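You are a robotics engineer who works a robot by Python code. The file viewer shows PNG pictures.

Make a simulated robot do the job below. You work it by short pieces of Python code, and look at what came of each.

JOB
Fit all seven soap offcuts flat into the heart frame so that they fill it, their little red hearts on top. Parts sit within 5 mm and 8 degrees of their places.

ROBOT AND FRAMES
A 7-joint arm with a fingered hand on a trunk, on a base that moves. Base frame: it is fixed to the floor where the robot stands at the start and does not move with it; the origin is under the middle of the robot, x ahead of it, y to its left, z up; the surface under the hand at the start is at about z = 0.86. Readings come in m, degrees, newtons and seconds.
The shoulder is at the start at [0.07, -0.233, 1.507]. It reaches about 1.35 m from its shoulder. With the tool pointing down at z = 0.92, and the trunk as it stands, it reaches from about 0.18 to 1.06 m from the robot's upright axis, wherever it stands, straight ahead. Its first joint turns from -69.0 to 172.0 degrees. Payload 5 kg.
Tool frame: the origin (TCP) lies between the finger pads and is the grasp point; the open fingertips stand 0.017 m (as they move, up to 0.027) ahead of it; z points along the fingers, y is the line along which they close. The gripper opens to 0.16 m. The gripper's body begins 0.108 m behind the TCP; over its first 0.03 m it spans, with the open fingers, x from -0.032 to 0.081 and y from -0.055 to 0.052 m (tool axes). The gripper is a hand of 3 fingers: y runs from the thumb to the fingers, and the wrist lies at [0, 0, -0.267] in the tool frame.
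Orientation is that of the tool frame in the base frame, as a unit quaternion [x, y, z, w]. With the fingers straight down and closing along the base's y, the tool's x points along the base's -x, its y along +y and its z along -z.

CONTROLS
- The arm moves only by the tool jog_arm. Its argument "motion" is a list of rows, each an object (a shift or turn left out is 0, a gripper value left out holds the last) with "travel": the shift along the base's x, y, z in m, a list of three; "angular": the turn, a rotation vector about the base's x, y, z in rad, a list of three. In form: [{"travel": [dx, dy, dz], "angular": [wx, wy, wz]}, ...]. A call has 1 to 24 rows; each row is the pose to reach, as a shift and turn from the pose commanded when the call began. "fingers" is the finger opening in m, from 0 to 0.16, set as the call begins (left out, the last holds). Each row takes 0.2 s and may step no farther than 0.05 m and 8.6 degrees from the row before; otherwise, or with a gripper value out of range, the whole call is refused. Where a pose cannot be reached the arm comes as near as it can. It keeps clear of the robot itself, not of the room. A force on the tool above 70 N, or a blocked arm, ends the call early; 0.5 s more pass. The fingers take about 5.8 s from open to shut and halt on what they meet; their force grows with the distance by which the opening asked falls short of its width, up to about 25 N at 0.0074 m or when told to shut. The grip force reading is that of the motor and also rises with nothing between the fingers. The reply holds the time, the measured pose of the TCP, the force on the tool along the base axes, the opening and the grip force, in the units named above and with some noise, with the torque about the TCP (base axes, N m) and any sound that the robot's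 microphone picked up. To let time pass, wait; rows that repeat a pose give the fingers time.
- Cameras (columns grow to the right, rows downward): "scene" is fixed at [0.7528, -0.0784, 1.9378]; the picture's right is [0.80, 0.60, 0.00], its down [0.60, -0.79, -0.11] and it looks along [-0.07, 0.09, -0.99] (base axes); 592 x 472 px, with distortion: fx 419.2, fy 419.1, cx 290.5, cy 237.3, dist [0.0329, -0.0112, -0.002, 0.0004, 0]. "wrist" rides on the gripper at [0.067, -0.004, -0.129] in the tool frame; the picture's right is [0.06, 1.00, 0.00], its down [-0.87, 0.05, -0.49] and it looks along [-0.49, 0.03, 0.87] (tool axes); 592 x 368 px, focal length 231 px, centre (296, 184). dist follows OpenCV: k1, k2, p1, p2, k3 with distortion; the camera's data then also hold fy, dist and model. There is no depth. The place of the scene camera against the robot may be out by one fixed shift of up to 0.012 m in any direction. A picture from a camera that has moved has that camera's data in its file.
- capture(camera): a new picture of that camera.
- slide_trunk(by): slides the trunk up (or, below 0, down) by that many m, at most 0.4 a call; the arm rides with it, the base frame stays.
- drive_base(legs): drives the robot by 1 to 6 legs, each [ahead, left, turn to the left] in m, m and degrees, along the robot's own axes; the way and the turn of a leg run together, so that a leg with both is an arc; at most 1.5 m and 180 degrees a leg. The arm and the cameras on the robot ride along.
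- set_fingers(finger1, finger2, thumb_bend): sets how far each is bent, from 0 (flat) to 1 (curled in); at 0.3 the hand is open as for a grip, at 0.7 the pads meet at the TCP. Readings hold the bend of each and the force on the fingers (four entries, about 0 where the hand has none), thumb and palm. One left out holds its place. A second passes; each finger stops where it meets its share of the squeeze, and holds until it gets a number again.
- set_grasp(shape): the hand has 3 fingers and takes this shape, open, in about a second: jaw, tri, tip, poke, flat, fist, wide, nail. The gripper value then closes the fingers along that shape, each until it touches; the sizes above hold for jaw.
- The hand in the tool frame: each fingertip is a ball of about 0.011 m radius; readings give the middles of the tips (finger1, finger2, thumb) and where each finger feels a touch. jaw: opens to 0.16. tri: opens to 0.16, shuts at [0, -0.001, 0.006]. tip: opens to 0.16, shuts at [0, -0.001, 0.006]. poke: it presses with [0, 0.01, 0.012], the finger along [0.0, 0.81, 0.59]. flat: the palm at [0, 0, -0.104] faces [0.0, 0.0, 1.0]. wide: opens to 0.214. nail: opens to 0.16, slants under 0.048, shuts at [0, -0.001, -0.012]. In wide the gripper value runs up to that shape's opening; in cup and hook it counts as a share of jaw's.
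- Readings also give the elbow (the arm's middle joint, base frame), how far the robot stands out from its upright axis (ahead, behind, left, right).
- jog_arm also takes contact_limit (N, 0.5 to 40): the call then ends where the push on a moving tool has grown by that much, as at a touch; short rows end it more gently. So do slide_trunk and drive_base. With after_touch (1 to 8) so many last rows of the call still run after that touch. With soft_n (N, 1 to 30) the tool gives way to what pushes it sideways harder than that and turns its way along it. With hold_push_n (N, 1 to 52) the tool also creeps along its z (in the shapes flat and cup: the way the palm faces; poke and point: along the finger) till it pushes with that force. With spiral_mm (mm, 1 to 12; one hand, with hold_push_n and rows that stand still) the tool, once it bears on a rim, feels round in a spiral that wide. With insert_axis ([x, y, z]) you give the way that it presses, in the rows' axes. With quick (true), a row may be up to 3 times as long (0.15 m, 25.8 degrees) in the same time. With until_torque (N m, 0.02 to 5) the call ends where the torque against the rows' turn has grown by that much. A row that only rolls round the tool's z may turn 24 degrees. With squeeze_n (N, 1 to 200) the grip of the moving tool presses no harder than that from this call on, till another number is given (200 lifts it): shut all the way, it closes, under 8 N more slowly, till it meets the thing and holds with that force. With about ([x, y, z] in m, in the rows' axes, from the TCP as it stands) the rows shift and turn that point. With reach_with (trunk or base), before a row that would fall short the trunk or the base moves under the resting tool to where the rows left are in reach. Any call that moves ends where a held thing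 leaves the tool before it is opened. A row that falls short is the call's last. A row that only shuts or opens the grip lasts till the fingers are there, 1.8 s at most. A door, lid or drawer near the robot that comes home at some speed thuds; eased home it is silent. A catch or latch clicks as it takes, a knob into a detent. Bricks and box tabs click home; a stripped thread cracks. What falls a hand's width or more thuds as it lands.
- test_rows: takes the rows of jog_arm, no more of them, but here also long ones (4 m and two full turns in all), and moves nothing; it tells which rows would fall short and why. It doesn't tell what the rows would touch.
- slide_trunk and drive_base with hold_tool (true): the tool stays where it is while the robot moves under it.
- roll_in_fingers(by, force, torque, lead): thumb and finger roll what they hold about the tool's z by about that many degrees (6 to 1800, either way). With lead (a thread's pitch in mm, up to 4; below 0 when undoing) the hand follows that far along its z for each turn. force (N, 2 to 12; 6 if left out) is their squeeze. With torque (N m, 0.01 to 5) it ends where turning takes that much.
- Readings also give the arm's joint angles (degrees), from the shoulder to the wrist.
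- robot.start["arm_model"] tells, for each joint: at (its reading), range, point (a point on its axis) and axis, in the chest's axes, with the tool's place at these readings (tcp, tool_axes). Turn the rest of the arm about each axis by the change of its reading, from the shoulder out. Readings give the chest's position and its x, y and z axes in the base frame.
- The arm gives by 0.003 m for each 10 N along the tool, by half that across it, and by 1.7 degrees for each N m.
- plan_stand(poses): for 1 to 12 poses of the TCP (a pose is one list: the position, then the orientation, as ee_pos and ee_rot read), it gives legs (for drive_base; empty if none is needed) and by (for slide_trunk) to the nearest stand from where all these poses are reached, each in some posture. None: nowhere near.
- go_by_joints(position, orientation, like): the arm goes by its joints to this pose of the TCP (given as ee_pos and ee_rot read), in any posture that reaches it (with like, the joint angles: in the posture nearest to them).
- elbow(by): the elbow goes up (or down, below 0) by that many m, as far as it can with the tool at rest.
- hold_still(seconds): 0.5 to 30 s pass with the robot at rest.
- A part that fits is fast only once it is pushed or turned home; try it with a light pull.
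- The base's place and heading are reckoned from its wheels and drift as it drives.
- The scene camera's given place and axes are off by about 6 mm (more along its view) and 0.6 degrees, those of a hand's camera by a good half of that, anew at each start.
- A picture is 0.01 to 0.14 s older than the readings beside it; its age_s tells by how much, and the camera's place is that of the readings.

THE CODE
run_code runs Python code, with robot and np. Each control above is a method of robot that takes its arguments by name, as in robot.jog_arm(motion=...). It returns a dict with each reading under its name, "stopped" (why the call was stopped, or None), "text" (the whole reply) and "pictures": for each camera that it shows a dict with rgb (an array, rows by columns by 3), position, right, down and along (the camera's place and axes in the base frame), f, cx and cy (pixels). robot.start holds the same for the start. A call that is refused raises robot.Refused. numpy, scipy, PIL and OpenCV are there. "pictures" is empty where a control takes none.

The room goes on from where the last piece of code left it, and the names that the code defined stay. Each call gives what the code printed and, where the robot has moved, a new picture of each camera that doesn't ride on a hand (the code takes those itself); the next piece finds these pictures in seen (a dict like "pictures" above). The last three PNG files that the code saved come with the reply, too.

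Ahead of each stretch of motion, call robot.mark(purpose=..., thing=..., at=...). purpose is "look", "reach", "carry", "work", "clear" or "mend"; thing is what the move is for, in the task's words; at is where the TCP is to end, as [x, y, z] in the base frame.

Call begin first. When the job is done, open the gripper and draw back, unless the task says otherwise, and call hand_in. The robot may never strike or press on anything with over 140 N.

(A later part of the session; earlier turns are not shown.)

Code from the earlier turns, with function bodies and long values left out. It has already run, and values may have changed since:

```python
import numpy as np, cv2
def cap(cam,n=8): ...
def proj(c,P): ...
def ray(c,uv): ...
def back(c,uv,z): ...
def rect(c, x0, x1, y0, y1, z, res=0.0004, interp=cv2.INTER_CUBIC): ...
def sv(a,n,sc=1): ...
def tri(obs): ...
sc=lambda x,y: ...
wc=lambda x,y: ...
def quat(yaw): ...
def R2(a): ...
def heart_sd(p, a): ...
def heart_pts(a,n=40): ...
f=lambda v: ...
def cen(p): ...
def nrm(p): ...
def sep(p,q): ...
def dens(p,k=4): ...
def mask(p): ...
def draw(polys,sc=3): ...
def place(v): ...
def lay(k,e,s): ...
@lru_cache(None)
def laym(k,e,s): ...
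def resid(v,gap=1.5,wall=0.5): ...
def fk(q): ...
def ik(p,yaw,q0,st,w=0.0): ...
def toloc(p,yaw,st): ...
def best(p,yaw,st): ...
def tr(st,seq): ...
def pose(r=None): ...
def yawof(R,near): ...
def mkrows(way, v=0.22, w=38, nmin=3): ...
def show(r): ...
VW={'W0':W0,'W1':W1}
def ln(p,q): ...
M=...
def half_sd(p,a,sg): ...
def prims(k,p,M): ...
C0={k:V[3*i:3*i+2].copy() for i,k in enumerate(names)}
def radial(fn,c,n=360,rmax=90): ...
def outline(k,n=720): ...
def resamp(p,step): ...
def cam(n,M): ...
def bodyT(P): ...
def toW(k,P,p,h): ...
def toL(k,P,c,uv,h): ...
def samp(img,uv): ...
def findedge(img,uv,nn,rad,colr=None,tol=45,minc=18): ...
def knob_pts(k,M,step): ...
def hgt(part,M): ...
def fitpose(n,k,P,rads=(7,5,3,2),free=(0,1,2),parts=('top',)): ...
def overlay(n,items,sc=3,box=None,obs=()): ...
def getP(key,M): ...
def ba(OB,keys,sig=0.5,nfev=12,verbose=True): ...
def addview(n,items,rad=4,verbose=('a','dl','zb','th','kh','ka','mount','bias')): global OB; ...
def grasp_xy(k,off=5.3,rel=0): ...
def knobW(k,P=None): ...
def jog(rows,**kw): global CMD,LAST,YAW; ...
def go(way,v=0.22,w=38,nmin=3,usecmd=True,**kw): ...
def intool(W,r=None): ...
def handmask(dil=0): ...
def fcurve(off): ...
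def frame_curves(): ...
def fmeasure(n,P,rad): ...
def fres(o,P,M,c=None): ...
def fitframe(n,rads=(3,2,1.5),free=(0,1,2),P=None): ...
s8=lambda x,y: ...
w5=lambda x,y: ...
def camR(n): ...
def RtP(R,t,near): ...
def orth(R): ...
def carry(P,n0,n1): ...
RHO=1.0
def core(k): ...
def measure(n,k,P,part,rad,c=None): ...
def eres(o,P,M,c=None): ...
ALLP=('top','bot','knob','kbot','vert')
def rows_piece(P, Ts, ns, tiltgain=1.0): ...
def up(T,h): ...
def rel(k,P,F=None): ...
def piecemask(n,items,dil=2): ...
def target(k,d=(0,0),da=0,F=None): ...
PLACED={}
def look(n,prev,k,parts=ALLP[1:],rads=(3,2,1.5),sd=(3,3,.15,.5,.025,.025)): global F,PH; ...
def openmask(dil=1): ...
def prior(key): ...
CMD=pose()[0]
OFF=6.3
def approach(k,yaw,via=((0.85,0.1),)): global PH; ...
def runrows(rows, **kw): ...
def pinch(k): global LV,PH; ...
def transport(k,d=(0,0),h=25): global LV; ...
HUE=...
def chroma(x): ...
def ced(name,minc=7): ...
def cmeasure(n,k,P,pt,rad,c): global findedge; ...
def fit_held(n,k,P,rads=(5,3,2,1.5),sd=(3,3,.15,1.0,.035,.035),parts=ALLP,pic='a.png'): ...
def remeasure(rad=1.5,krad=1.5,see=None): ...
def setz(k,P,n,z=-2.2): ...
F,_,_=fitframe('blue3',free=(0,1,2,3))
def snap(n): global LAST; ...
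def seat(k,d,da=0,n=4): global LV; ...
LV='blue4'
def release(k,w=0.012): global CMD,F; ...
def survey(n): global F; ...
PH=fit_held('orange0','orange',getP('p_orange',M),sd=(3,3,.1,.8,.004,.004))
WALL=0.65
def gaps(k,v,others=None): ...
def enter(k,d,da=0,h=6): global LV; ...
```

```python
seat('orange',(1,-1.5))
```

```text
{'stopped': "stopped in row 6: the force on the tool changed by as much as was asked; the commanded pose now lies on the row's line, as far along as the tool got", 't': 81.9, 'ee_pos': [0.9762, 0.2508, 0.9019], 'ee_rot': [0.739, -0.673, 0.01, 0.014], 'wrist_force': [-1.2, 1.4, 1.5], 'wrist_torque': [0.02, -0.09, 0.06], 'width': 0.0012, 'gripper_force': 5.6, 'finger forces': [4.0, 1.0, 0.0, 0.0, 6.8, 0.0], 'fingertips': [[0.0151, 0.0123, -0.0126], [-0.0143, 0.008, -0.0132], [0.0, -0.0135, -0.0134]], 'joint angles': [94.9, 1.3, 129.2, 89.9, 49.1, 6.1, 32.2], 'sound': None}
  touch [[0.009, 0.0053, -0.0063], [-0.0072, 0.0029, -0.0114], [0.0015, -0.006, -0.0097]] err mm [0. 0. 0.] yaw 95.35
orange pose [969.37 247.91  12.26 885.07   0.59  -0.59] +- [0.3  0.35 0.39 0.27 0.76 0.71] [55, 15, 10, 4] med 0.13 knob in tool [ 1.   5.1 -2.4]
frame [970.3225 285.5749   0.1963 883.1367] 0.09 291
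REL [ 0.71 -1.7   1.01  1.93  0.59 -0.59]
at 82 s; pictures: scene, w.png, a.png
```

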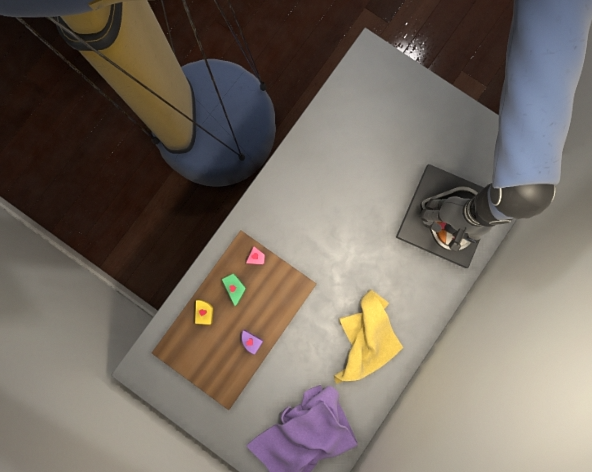

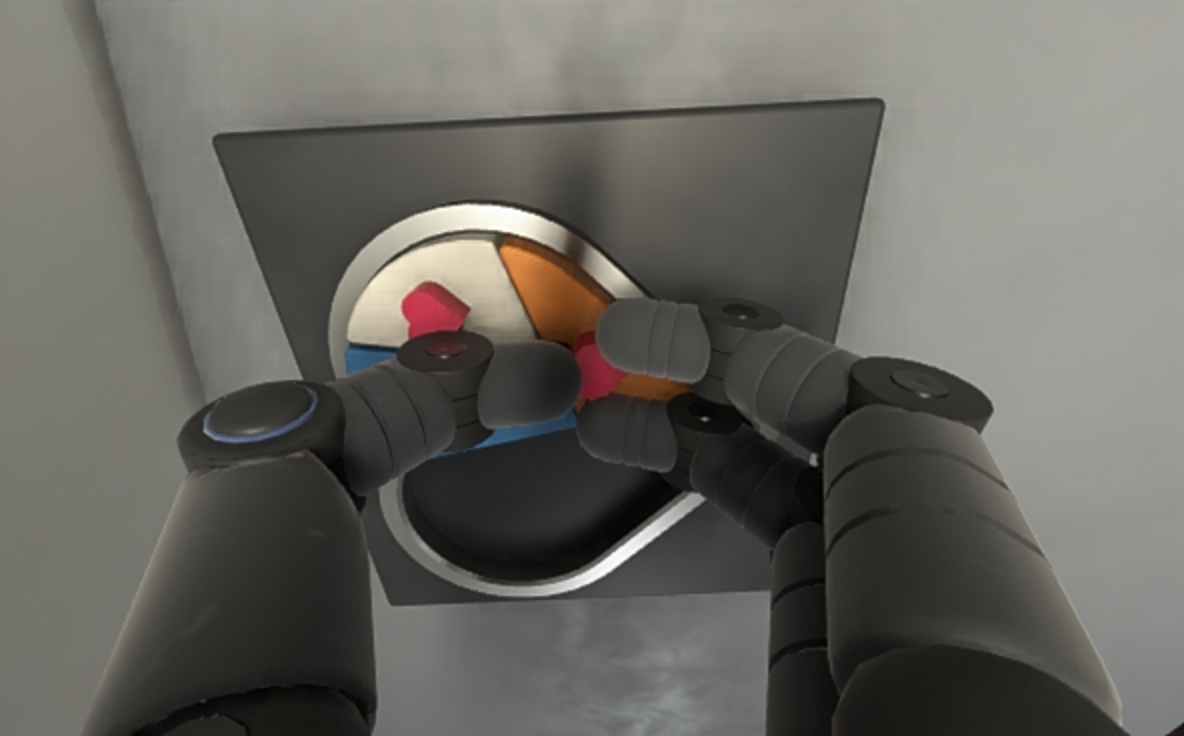

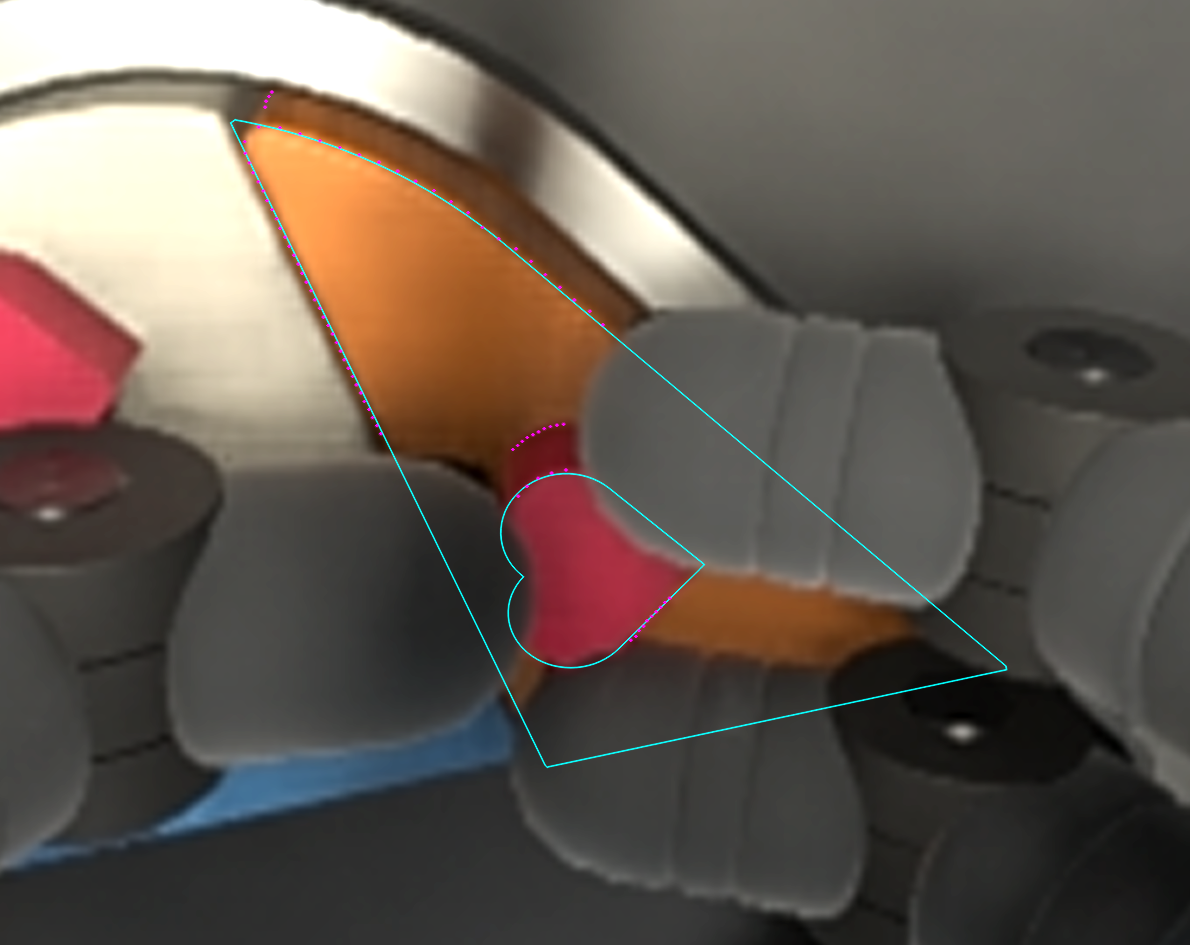

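```python
release('orange',0.009)
```

```text
{'stopped': None, 't': 83.8, 'ee_pos': [0.9768, 0.2493, 0.9146], 'ee_rot': [0.739, -0.674, 0.01, 0.015], 'wrist_force': [-0.4, 0.2, 0.8], 'wrist_torque': [-0.01, 0.03, -0.01], 'width': 0.009, 'gripper_force': 0.1, 'finger forces': [0.0, 0.0, 0.1, 0.1, 0.0, 0.1], 'fingertips': [[0.0138, 0.0153, -0.012], [-0.0149, 0.0143, -0.0111], [-0.0002, -0.0168, -0.0134]], 'joint angles': [95.8, 1.0, 128.7, 90.6, 49.6, 6.5, 32.0], 'sound': None}
  touch None err mm [ 0.6 -1.5  0.7] yaw 95.26
{'stopped': None, 't': 85.0, 'ee_pos': [0.9757, 0.2511, 0.9428], 'ee_rot': [0.738, -0.675, 0.008, 0.015], 'wrist_force': [0.0, 0.7, -0.1], 'wrist_torque': [0.0, 0.0, 0.01], 'width': 0.0159, 'gripper_force': 0.0, 'finger forces': [0.0, 0.0, 0.1, 0.0, 0.1, 0.0], 'fingertips': [[0.0148, 0.0182, -0.0123], [-0.0149, 0.0192, -0.0123], [0.0003, -0.0214, -0.0128]], 'joint angles': [97.9, 0.2, 127.3, 92.4, 50.8, 7.6, 31.3], 'sound': None}
  touch None err mm [-0.5  0.3 -1.5] yaw 95.1
frame [968.5882 285.6773   0.1986 882.419 ] 0.08 207
   ==> white [ 0.64 -0.92  0.35  0.    0.    0.  ]
blue pose [1015.6   270.18   12.96  882.44    0.     -0.  ] +- [0.22 0.2  0.32 0.29 0.17 0.17] [39, 0, 6] med 0.09 knob in tool [-20.9 -41.5  40. ]
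   ==> blue [ 0.35 -0.61  1.58  0.02  0.   -0.  ]
orange pose [967.3  248.21  11.77 882.42   0.01  -0.07] +- [0.11 0.15 0.23 0.26 0.16 0.17] [103, 45, 5] med 0.13 knob in tool [-0.4  4.7 41.2]
   ==> orange [ 0.34 -1.43  0.39  0.    0.01 -0.07]
at 85 s; pictures: scene, w.png, a.png
```

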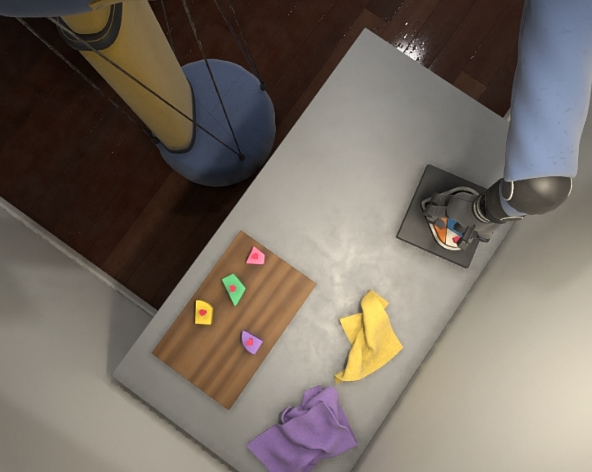

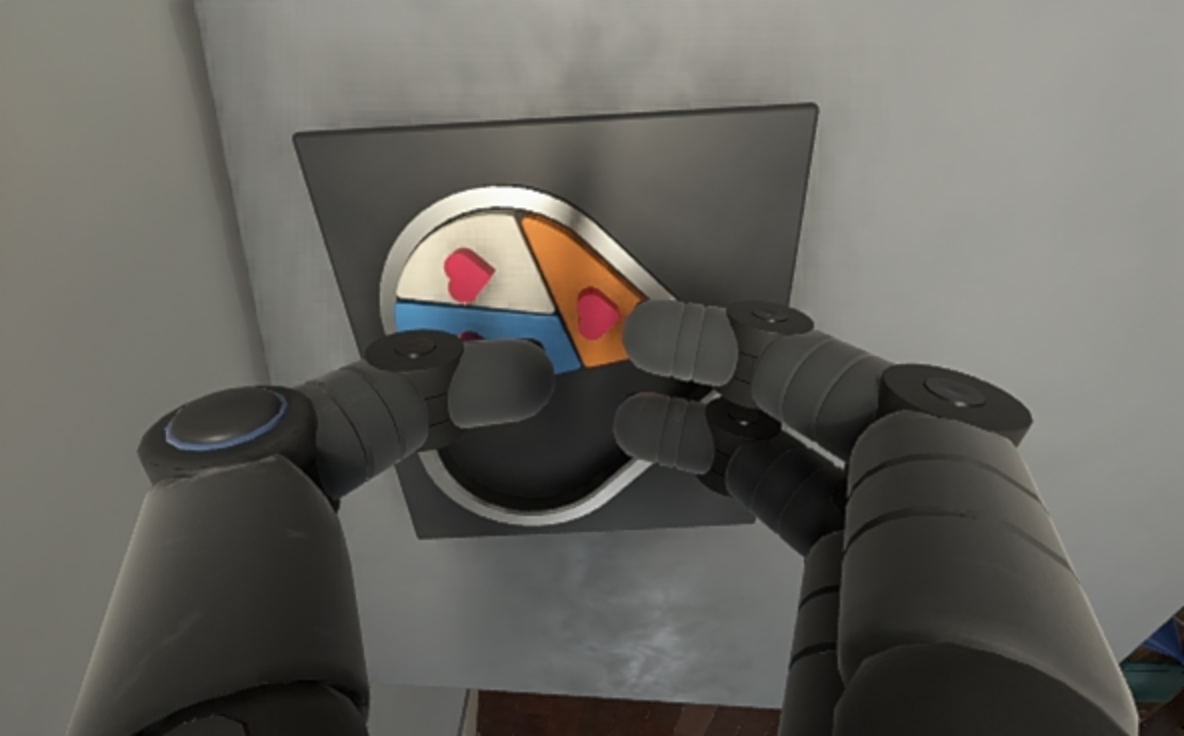

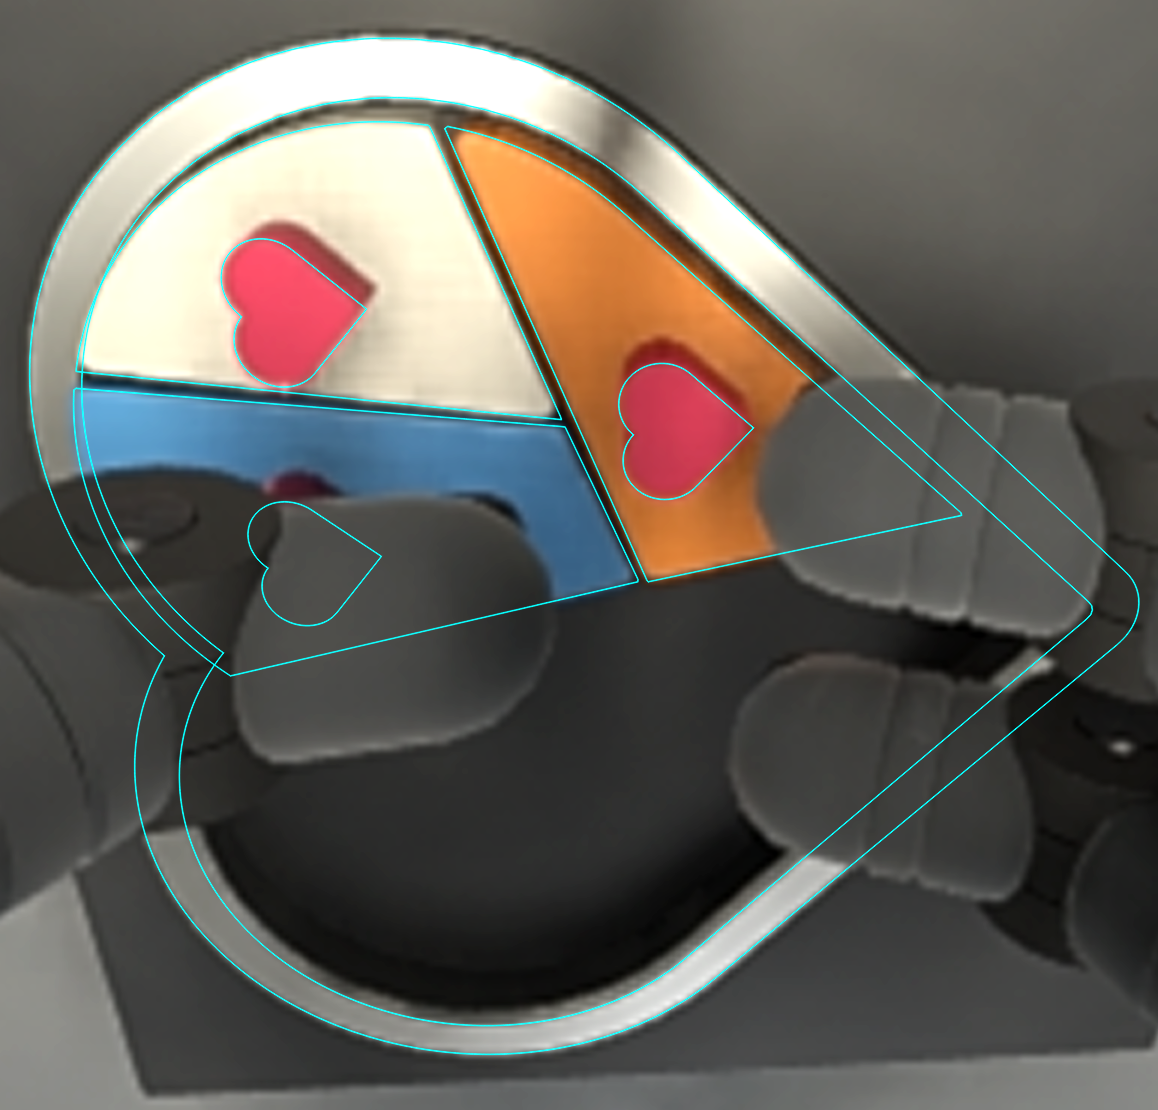

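```python
approach('purple',-97)
PH=fit_held('purple0','purple',getP('p_purple',M),sd=(3,3,.1,.8,.004,.004))
```

```text
{'stopped': None, 't': 88.0, 'ee_pos': [0.8652, -0.0027, 0.9508], 'ee_rot': [0.024, 1.0, 0.002, -0.009], 'wrist_force': [0.2, 0.6, -0.4], 'wrist_torque': [0.03, 0.0, -0.01], 'width': 0.0158, 'gripper_force': 0.0, 'finger forces': [0.0, 0.0, 0.0, 0.0, 0.0, 0.0], 'fingertips': [[0.0148, 0.0182, -0.0123], [-0.0149, 0.0192, -0.0123], [0.0003, -0.0214, -0.0128]], 'joint angles': [107.7, 23.6, 130.4, 107.2, 40.5, 3.8, 95.5], 'sound': None}
  touch None err mm [2.  0.9 0.8] yaw -2.75
{'stopped': None, 't': 91.0, 'ee_pos': [0.7484, -0.2584, 0.904], 'ee_rot': [0.748, 0.664, -0.001, -0.004], 'wrist_force': [-0.6, -0.2, 0.4], 'wrist_torque': [0.0, 0.02, 0.03], 'width': 0.0158, 'gripper_force': 0.0, 'finger forces': [0.1, 0.0, 0.0, 0.1, 0.0, 0.1], 'fingertips': [[0.0148, 0.0182, -0.0123], [-0.0149, 0.0192, -0.0123], [0.0003, -0.0214, -0.0128]], 'joint angles': [117.8, 53.6, 125.4, 103.1, 30.3, 4.9, 161.8], 'sound': None}
  touch None err mm [-0.3  2.9  1. ] yaw -96.81
[ 755.1445 -263.31     -3.265 ] [ 755.1303 -262.2134   -3.2632] 0.12624040443442558 knob in tool [-2.8111  6.6997 15.8889]
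purple pose [ 755.16 -262.99 -187.06  869.93   -0.12    0.04] +- [0.1  0.12 0.19 0.27 0.17 0.21] [73, 59, 49, 22, 19] med 0.1 knob in tool [-2.5  6.7 15. ]
at 91 s; pictures: scene, w.png, a.png
```

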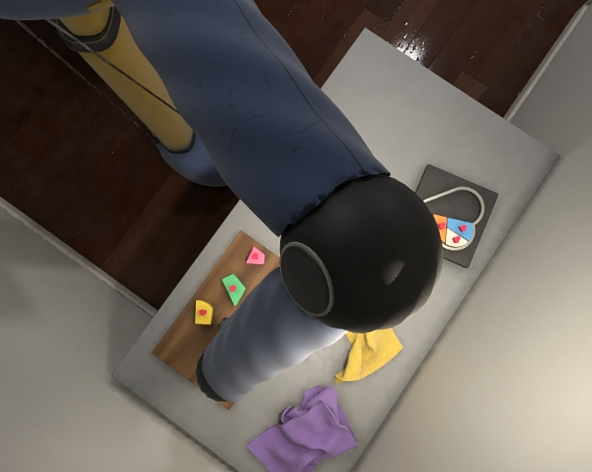

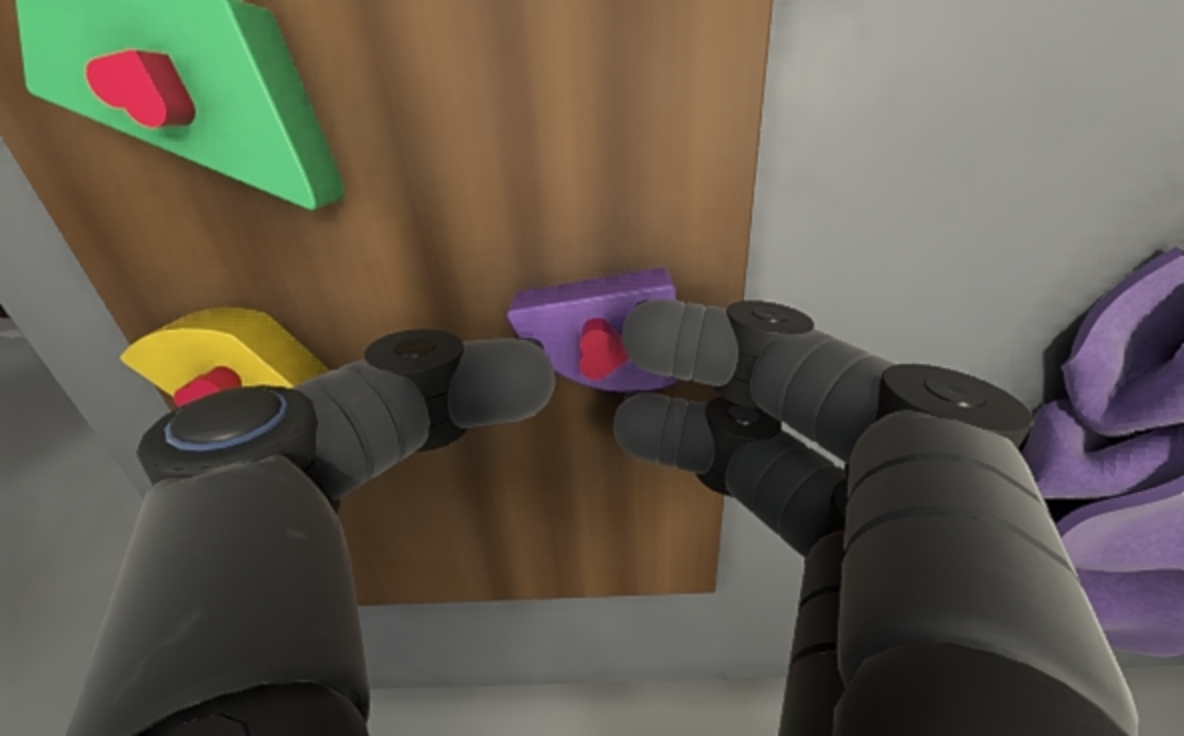

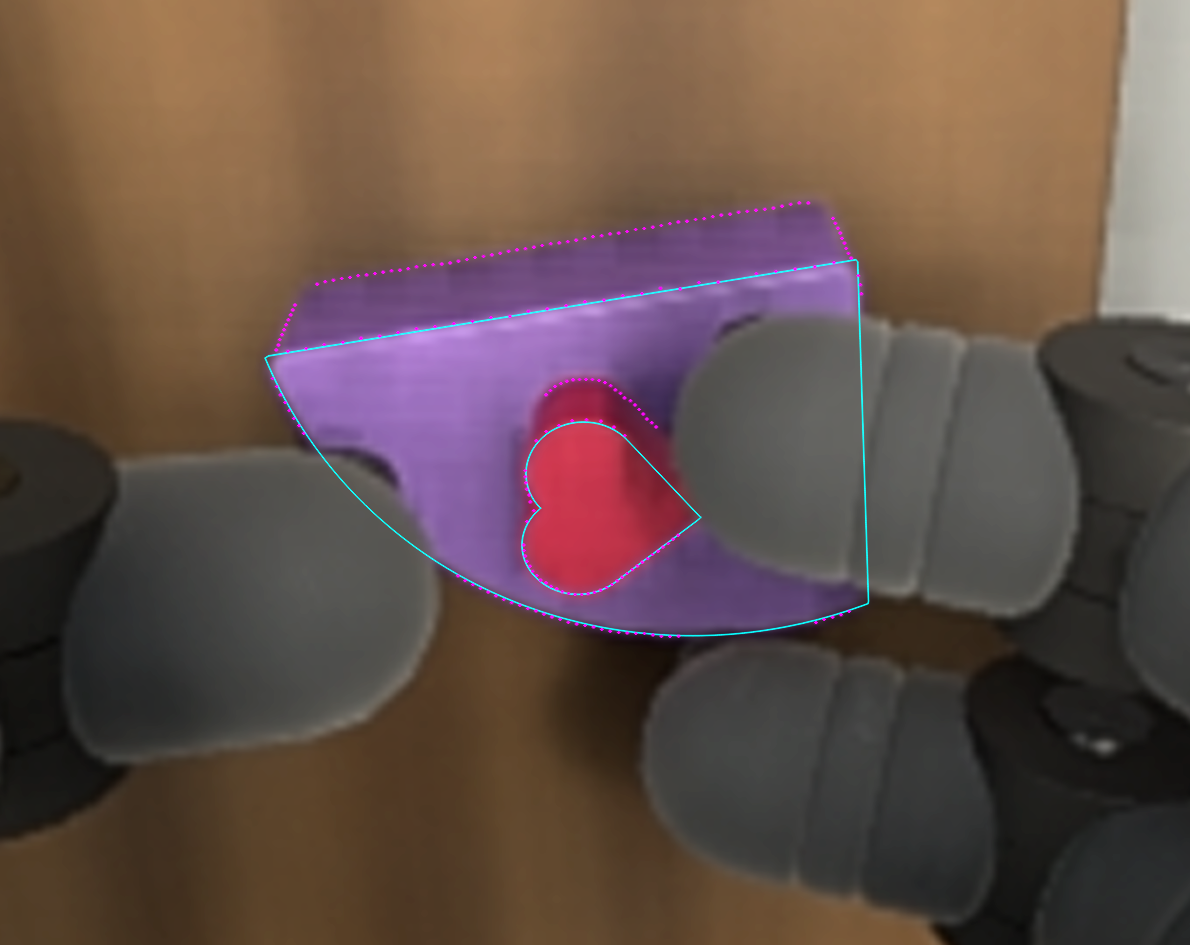

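```python
def pinch(k):
    global PH,LV
    p,R=pose(); kw,an=knobW(k,PH); tg=kw[:2]+R2(np.radians(an))@[OFF/1000,-0.0002]; d=tg-(.65*p[:2]+.35*CMD[:2]); h=p[2]-(kw[2]-0.002); print('trim',d*1000,h)
    assert np.linalg.norm(d)<0.006
    zs=[-(h-.002)*f for f in (.2,.45,.75,1)]+[-(h-.002)-.001*(i+1) for i in range(7)]
    jog([{'travel':[*(d*min(1,(i+1)/2)),z]} for i,z in enumerate(zs)],contact_limit=3)
    jog([{'travel':[0,0,0]}],fingers=0.0,squeeze_n=6,hold_push_n=2.5)
    c=snap(k+'2'); c['mask']=handmask(2); PH=fit_held(k+'2',k,PH,rads=(5,3,2,1.5),sd=(3,3,.1,.8,.01,.01),parts=ALLP); LV=k+'2'
pinch('purple')
```

```text
trim [ 0.0292 -1.6053] 0.017033253159881467
{'stopped': "stopped in row 9: the force on the tool changed by as much as was asked; the commanded pose now lies on the row's line, as far along as the tool got", 't': 93.3, 'ee_pos': [0.7493, -0.2613, 0.8875], 'ee_rot': [0.747, 0.665, -0.001, -0.004], 'wrist_force': [-0.6, 0.2, 0.0], 'wrist_torque': [-0.03, -0.01, 0.03], 'width': 0.0177, 'gripper_force': 0.1, 'finger forces': [0.2, 0.5, 0.0, 0.0, 0.1, 0.0], 'fingertips': [[0.0148, 0.0182, -0.0123], [-0.0153, 0.0203, -0.0118], [0.0003, -0.0214, -0.0128]], 'joint angles': [116.4, 54.9, 127.6, 101.8, 29.2, 4.5, 161.7], 'sound': None}
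  touch [[0.0144, 0.0195, -0.0018], [-0.0145, 0.0195, -0.0005], None] err mm [0. 0. 0.] yaw -96.65
{'stopped': None, 't': 95.4, 'ee_pos': [0.7484, -0.2616, 0.8867], 'ee_rot': [0.747, 0.665, -0.001, -0.004], 'wrist_force': [-0.4, 0.2, 4.6], 'wrist_torque': [-0.02, -0.04, -0.01], 'width': 0.0018, 'gripper_force': 6.6, 'finger forces': [4.4, 4.2, 0.1, 0.1, 6.3, 0.1], 'fingertips': [[0.0147, 0.0101, -0.0119], [-0.0153, 0.0102, -0.0116], [0.0, -0.0137, -0.0143]], 'joint angles': [116.3, 55.1, 127.8, 101.7, 29.1, 4.5, 161.7], 'sound': None}
  touch [[0.0111, 0.0062, -0.0057], [-0.0121, 0.0073, -0.0064], [0.0003, -0.0046, -0.0114]] err mm [0. 0. 0.] yaw -96.65
purple pose [ 753.58 -263.23 -186.72  869.66   -0.47    0.11] +- [0.18 0.18 0.26 0.48 0.3  0.52] [16, 66, 10, 6, 18] med 0.07 knob in tool [-0.7  5.3 -3.1]
at 95 s; pictures: scene, w.png, a.png
```

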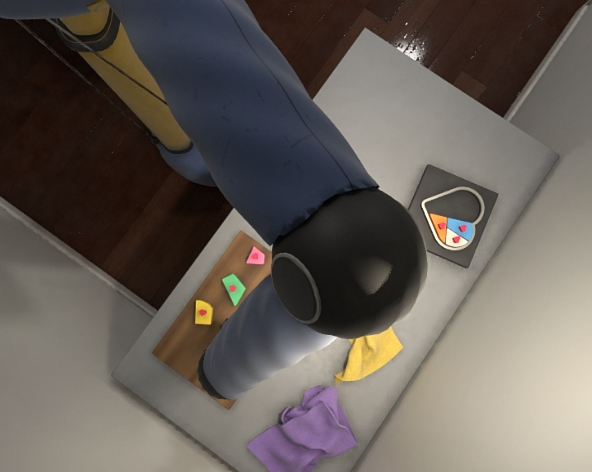

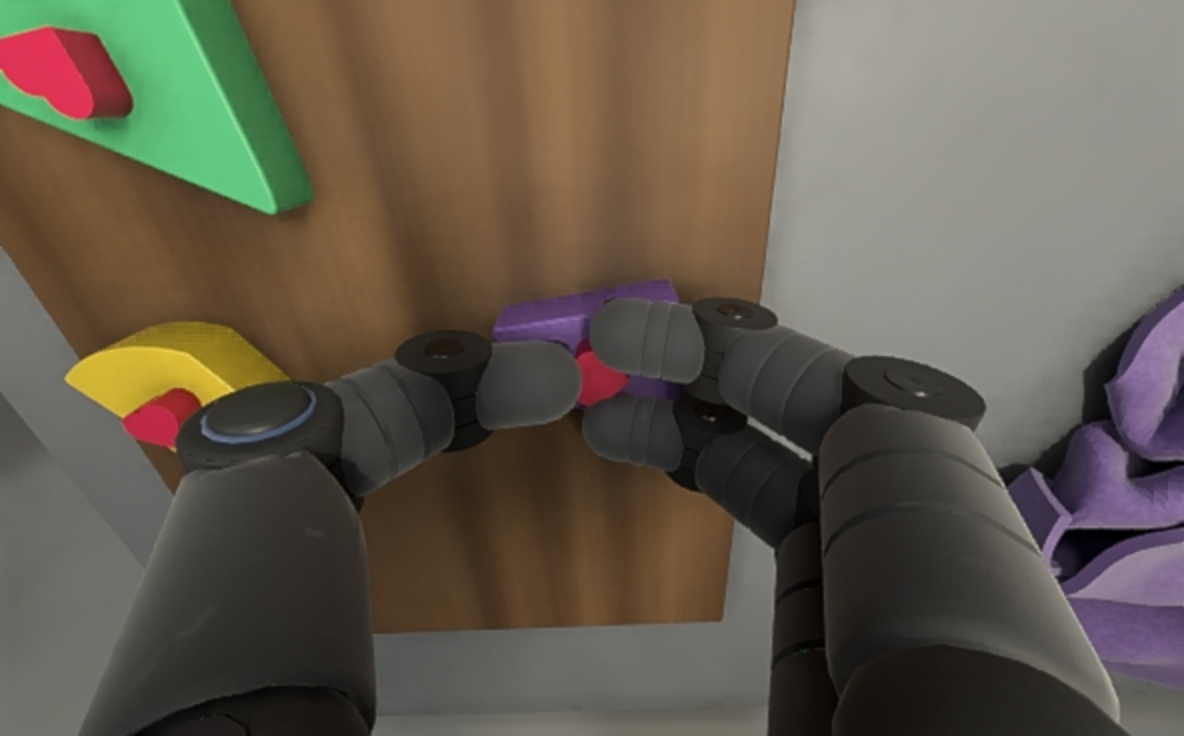

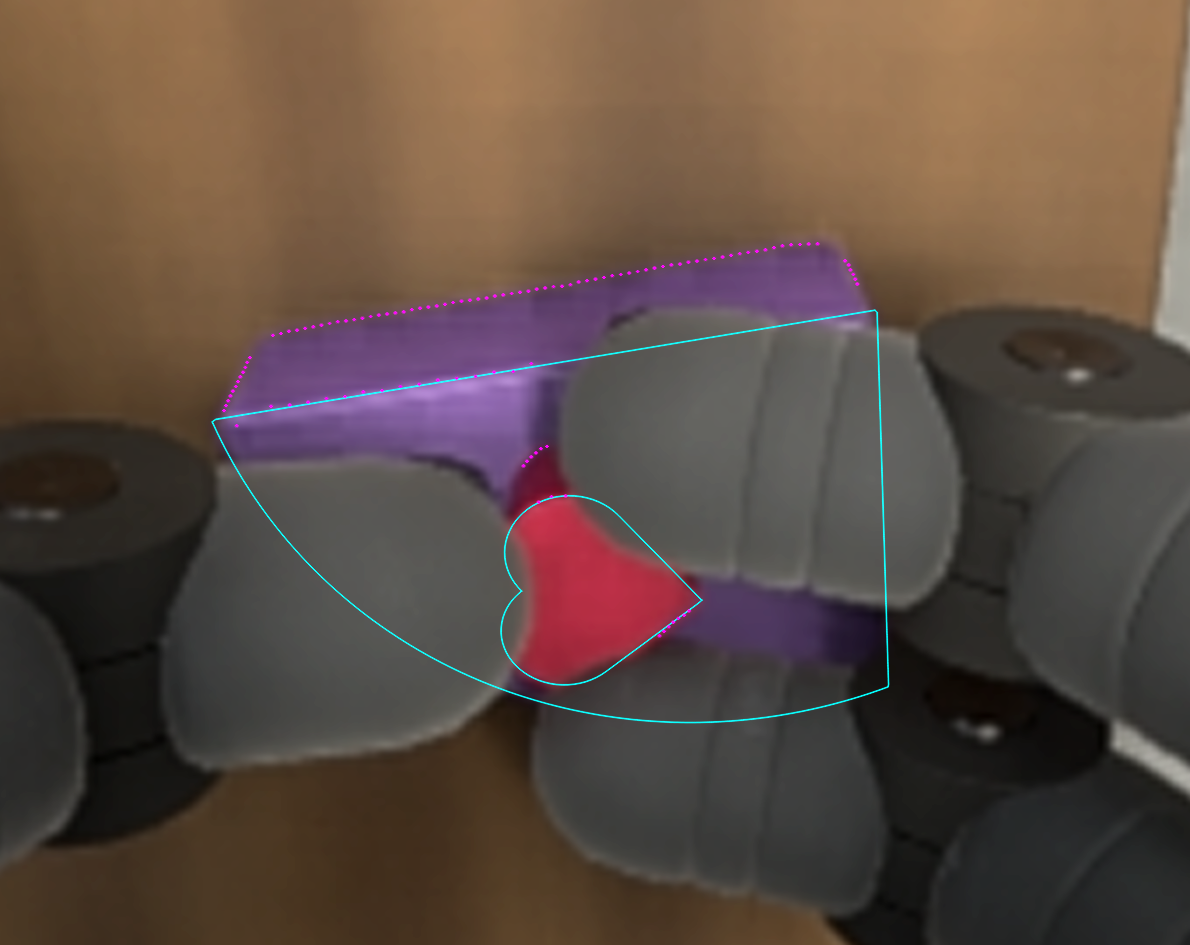

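```python
M['f_frame']=M['f_frame']+[0,-0.5,0]
transport('purple',(-1.5,-2.5))
```

```text
{'stopped': None, 't': 99.1, 'ee_pos': [0.8688, 0.0213, 0.9527], 'ee_rot': [0.024, 1.0, -0.003, 0.0], 'wrist_force': [-1.2, -0.3, -0.2], 'wrist_torque': [-0.02, 0.01, -0.03], 'width': 0.0015, 'gripper_force': 5.9, 'finger forces': [2.2, 2.1, 0.0, 0.0, 4.2, 0.1], 'fingertips': [[0.0147, 0.0101, -0.0119], [-0.0153, 0.0102, -0.0116], [0.0, -0.0137, -0.0143]], 'joint angles': [108.3, 21.6, 131.8, 108.2, 38.8, 2.7, 96.9], 'sound': None}
  touch [[0.0078, 0.0041, -0.0112], [-0.0077, 0.0049, -0.0106], [-0.0003, -0.0037, -0.0125]] err mm [ 3.1 -0.6 -2.5] yaw -2.75
{'stopped': None, 't': 102.6, 'ee_pos': [1.0006, 0.3458, 0.9223], 'ee_rot': [0.772, -0.636, 0.0, -0.001], 'wrist_force': [-0.4, -0.4, -1.1], 'wrist_torque': [-0.03, 0.01, 0.01], 'width': 0.001, 'gripper_force': 5.9, 'finger forces': [2.1, 2.0, 0.0, 0.1, 3.8, 0.0], 'fingertips': [[0.0147, 0.0101, -0.0119], [-0.0153, 0.0102, -0.0116], [-0.0005, -0.0136, -0.0129]], 'joint angles': [94.9, -3.6, 127.3, 84.6, 53.3, 7.7, 35.6], 'sound': None}
  touch [[0.0082, 0.0055, -0.0092], [-0.0087, 0.0053, -0.0106], [0.0005, -0.004, -0.0104]] err mm [ 1.   0.3 -3.2] yaw 101.03
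purple pose [994.09 345.13  10.25 906.22   0.38   1.75] +- [0.22 0.23 0.4  0.48 0.74 0.91] [13, 67, 16, 5, 17] med 0.06 knob in tool [-1.1  5.8 -2.3]
frame [969.4226 286.191    0.197  883.7398] 0.15 193
REL [-1.34 -2.28 -1.04 22.48  0.38  1.74]
at 103 s; pictures: scene, w.png, a.png
```

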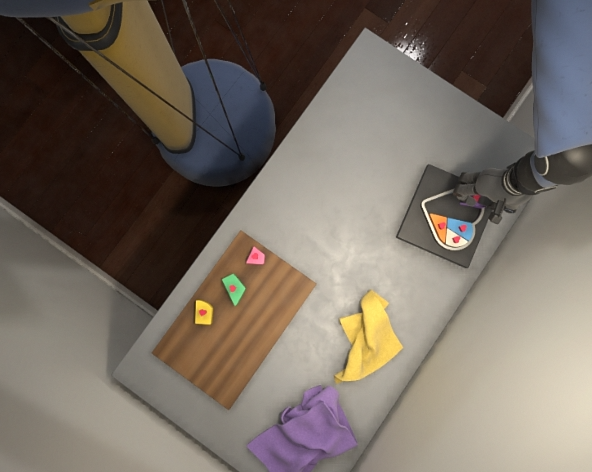

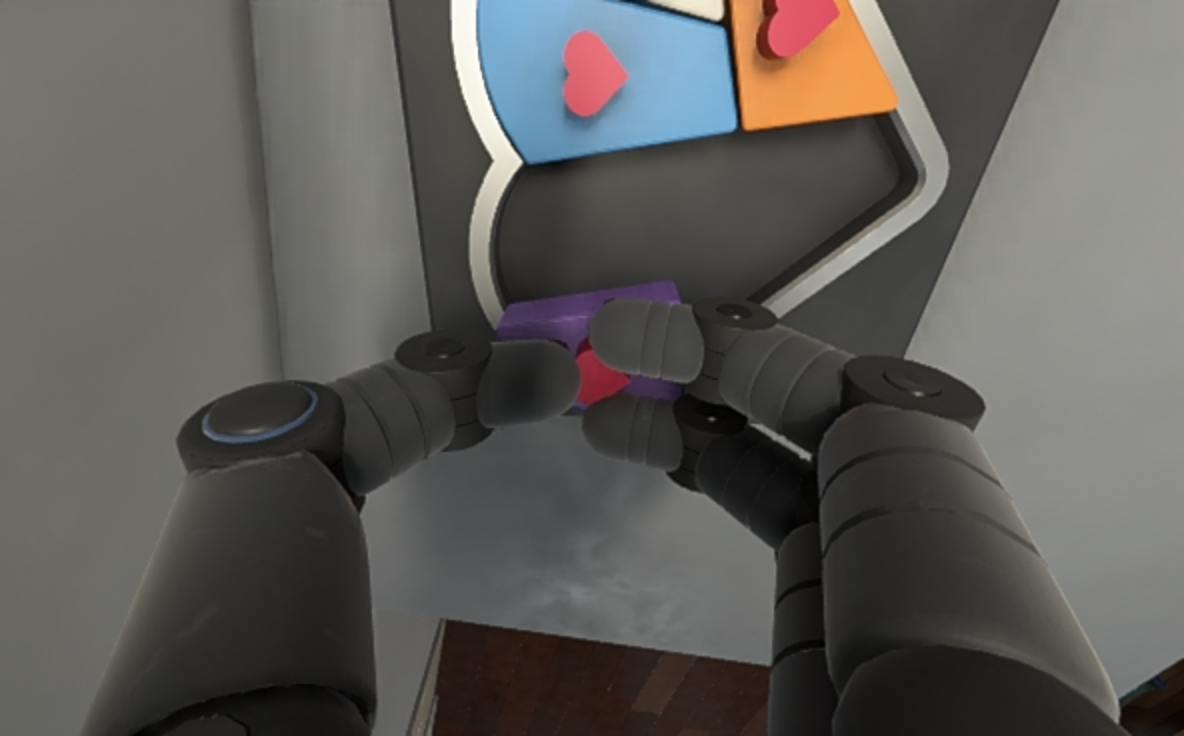

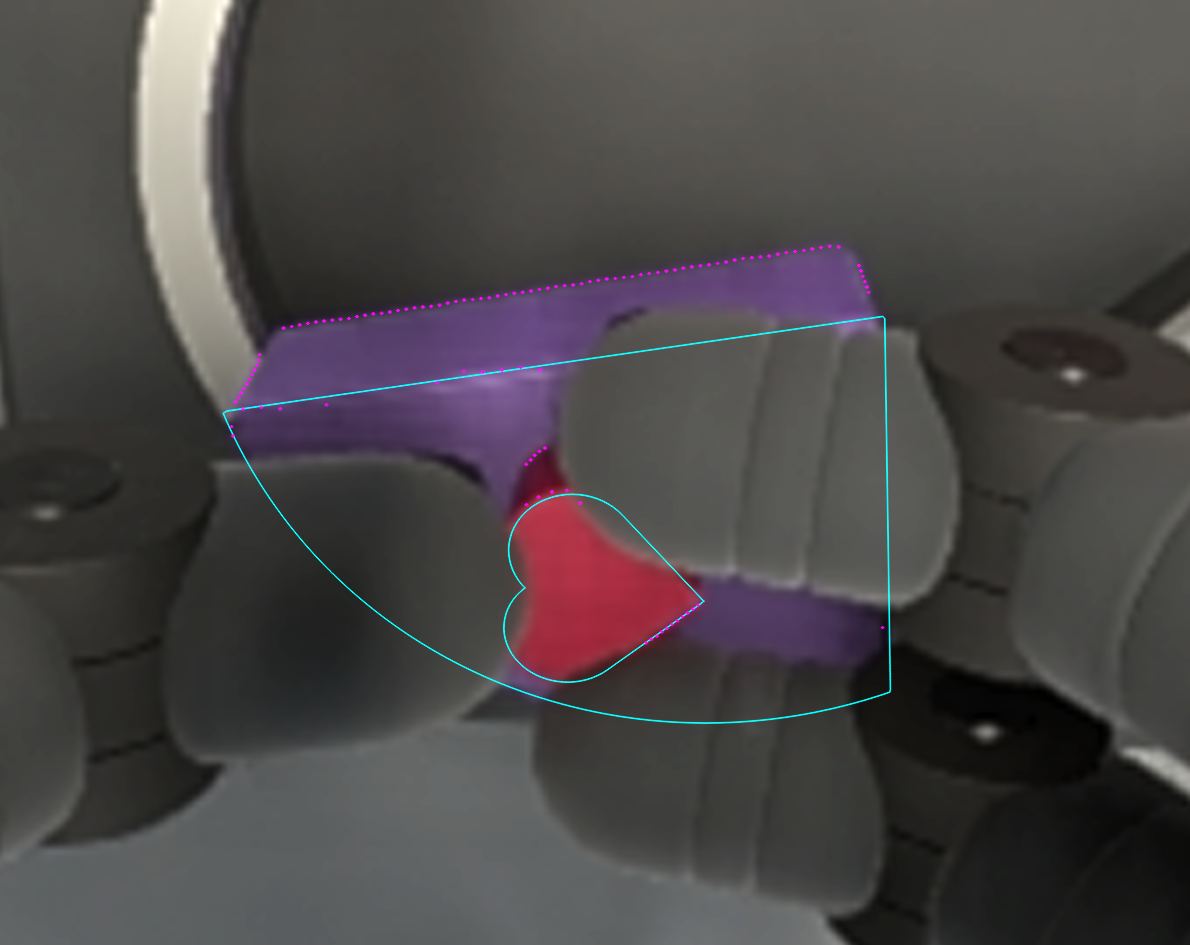

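```python
c=cam('purple3',M)
im=overlay('purple3',[('frame',F)],6); 
for off in (0,1.0): cv2.polylines(im,[(((proj(c,toW('frame',F,fcurve(off),0))+.5)*6-.5)*16).astype(np.int32)],True,(255,0,0) if off else (0,255,0),1,cv2.LINE_AA,4)
sv(im[240:1020,1380:2880]*1.4,'c.png')
T=target('purple',(-1.3,-2.8),0,F)
jog(rows_piece(PH,[up(T,17),up(T,6)],[2,3]))
look('purple4',LV,'purple',parts=ALLP,sd=(1,1,.03,.3,.015,.015)); LV='purple4'
print(gaps('purple',np.array([0.9,1.0,0])))
```

```text
{'stopped': None, 't': 104.1, 'ee_pos': [1.0011, 0.3454, 0.9068], 'ee_rot': [0.777, -0.629, 0.013, -0.005], 'wrist_force': [-0.4, 0.1, -0.5], 'wrist_torque': [-0.06, 0.01, -0.02], 'width': 0.0007, 'gripper_force': 6.1, 'finger forces': [3.1, 2.7, 0.1, 0.0, 4.9, 0.1], 'fingertips': [[0.0147, 0.0101, -0.0119], [-0.0147, 0.0092, -0.0119], [-0.0005, -0.0136, -0.0129]], 'joint angles': [94.7, -4.1, 128.1, 85.4, 51.0, 6.3, 34.3], 'sound': None}
  touch [[0.0087, 0.0043, -0.0093], [-0.0078, 0.0051, -0.011], [-0.0002, -0.0043, -0.0112]] err mm [ 1.9  0.1 -2.4] yaw 102.03
purple pose [995.18 345.51  11.51 890.86   0.02  -0.64] +- [0.15 0.14 0.28 0.26 0.49 0.56] [11, 66, 14, 5, 19] med 0.09 knob in tool [-1.1  5.3 -2.3]
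frame [968.4627 287.9659   0.1975 883.6428] 0.13 201
REL [ 0.42 -4.06  0.19  7.21  0.02 -0.64]
{'wall': -0.02}
at 104 s; pictures: scene, c.png, w.png, a.png
```

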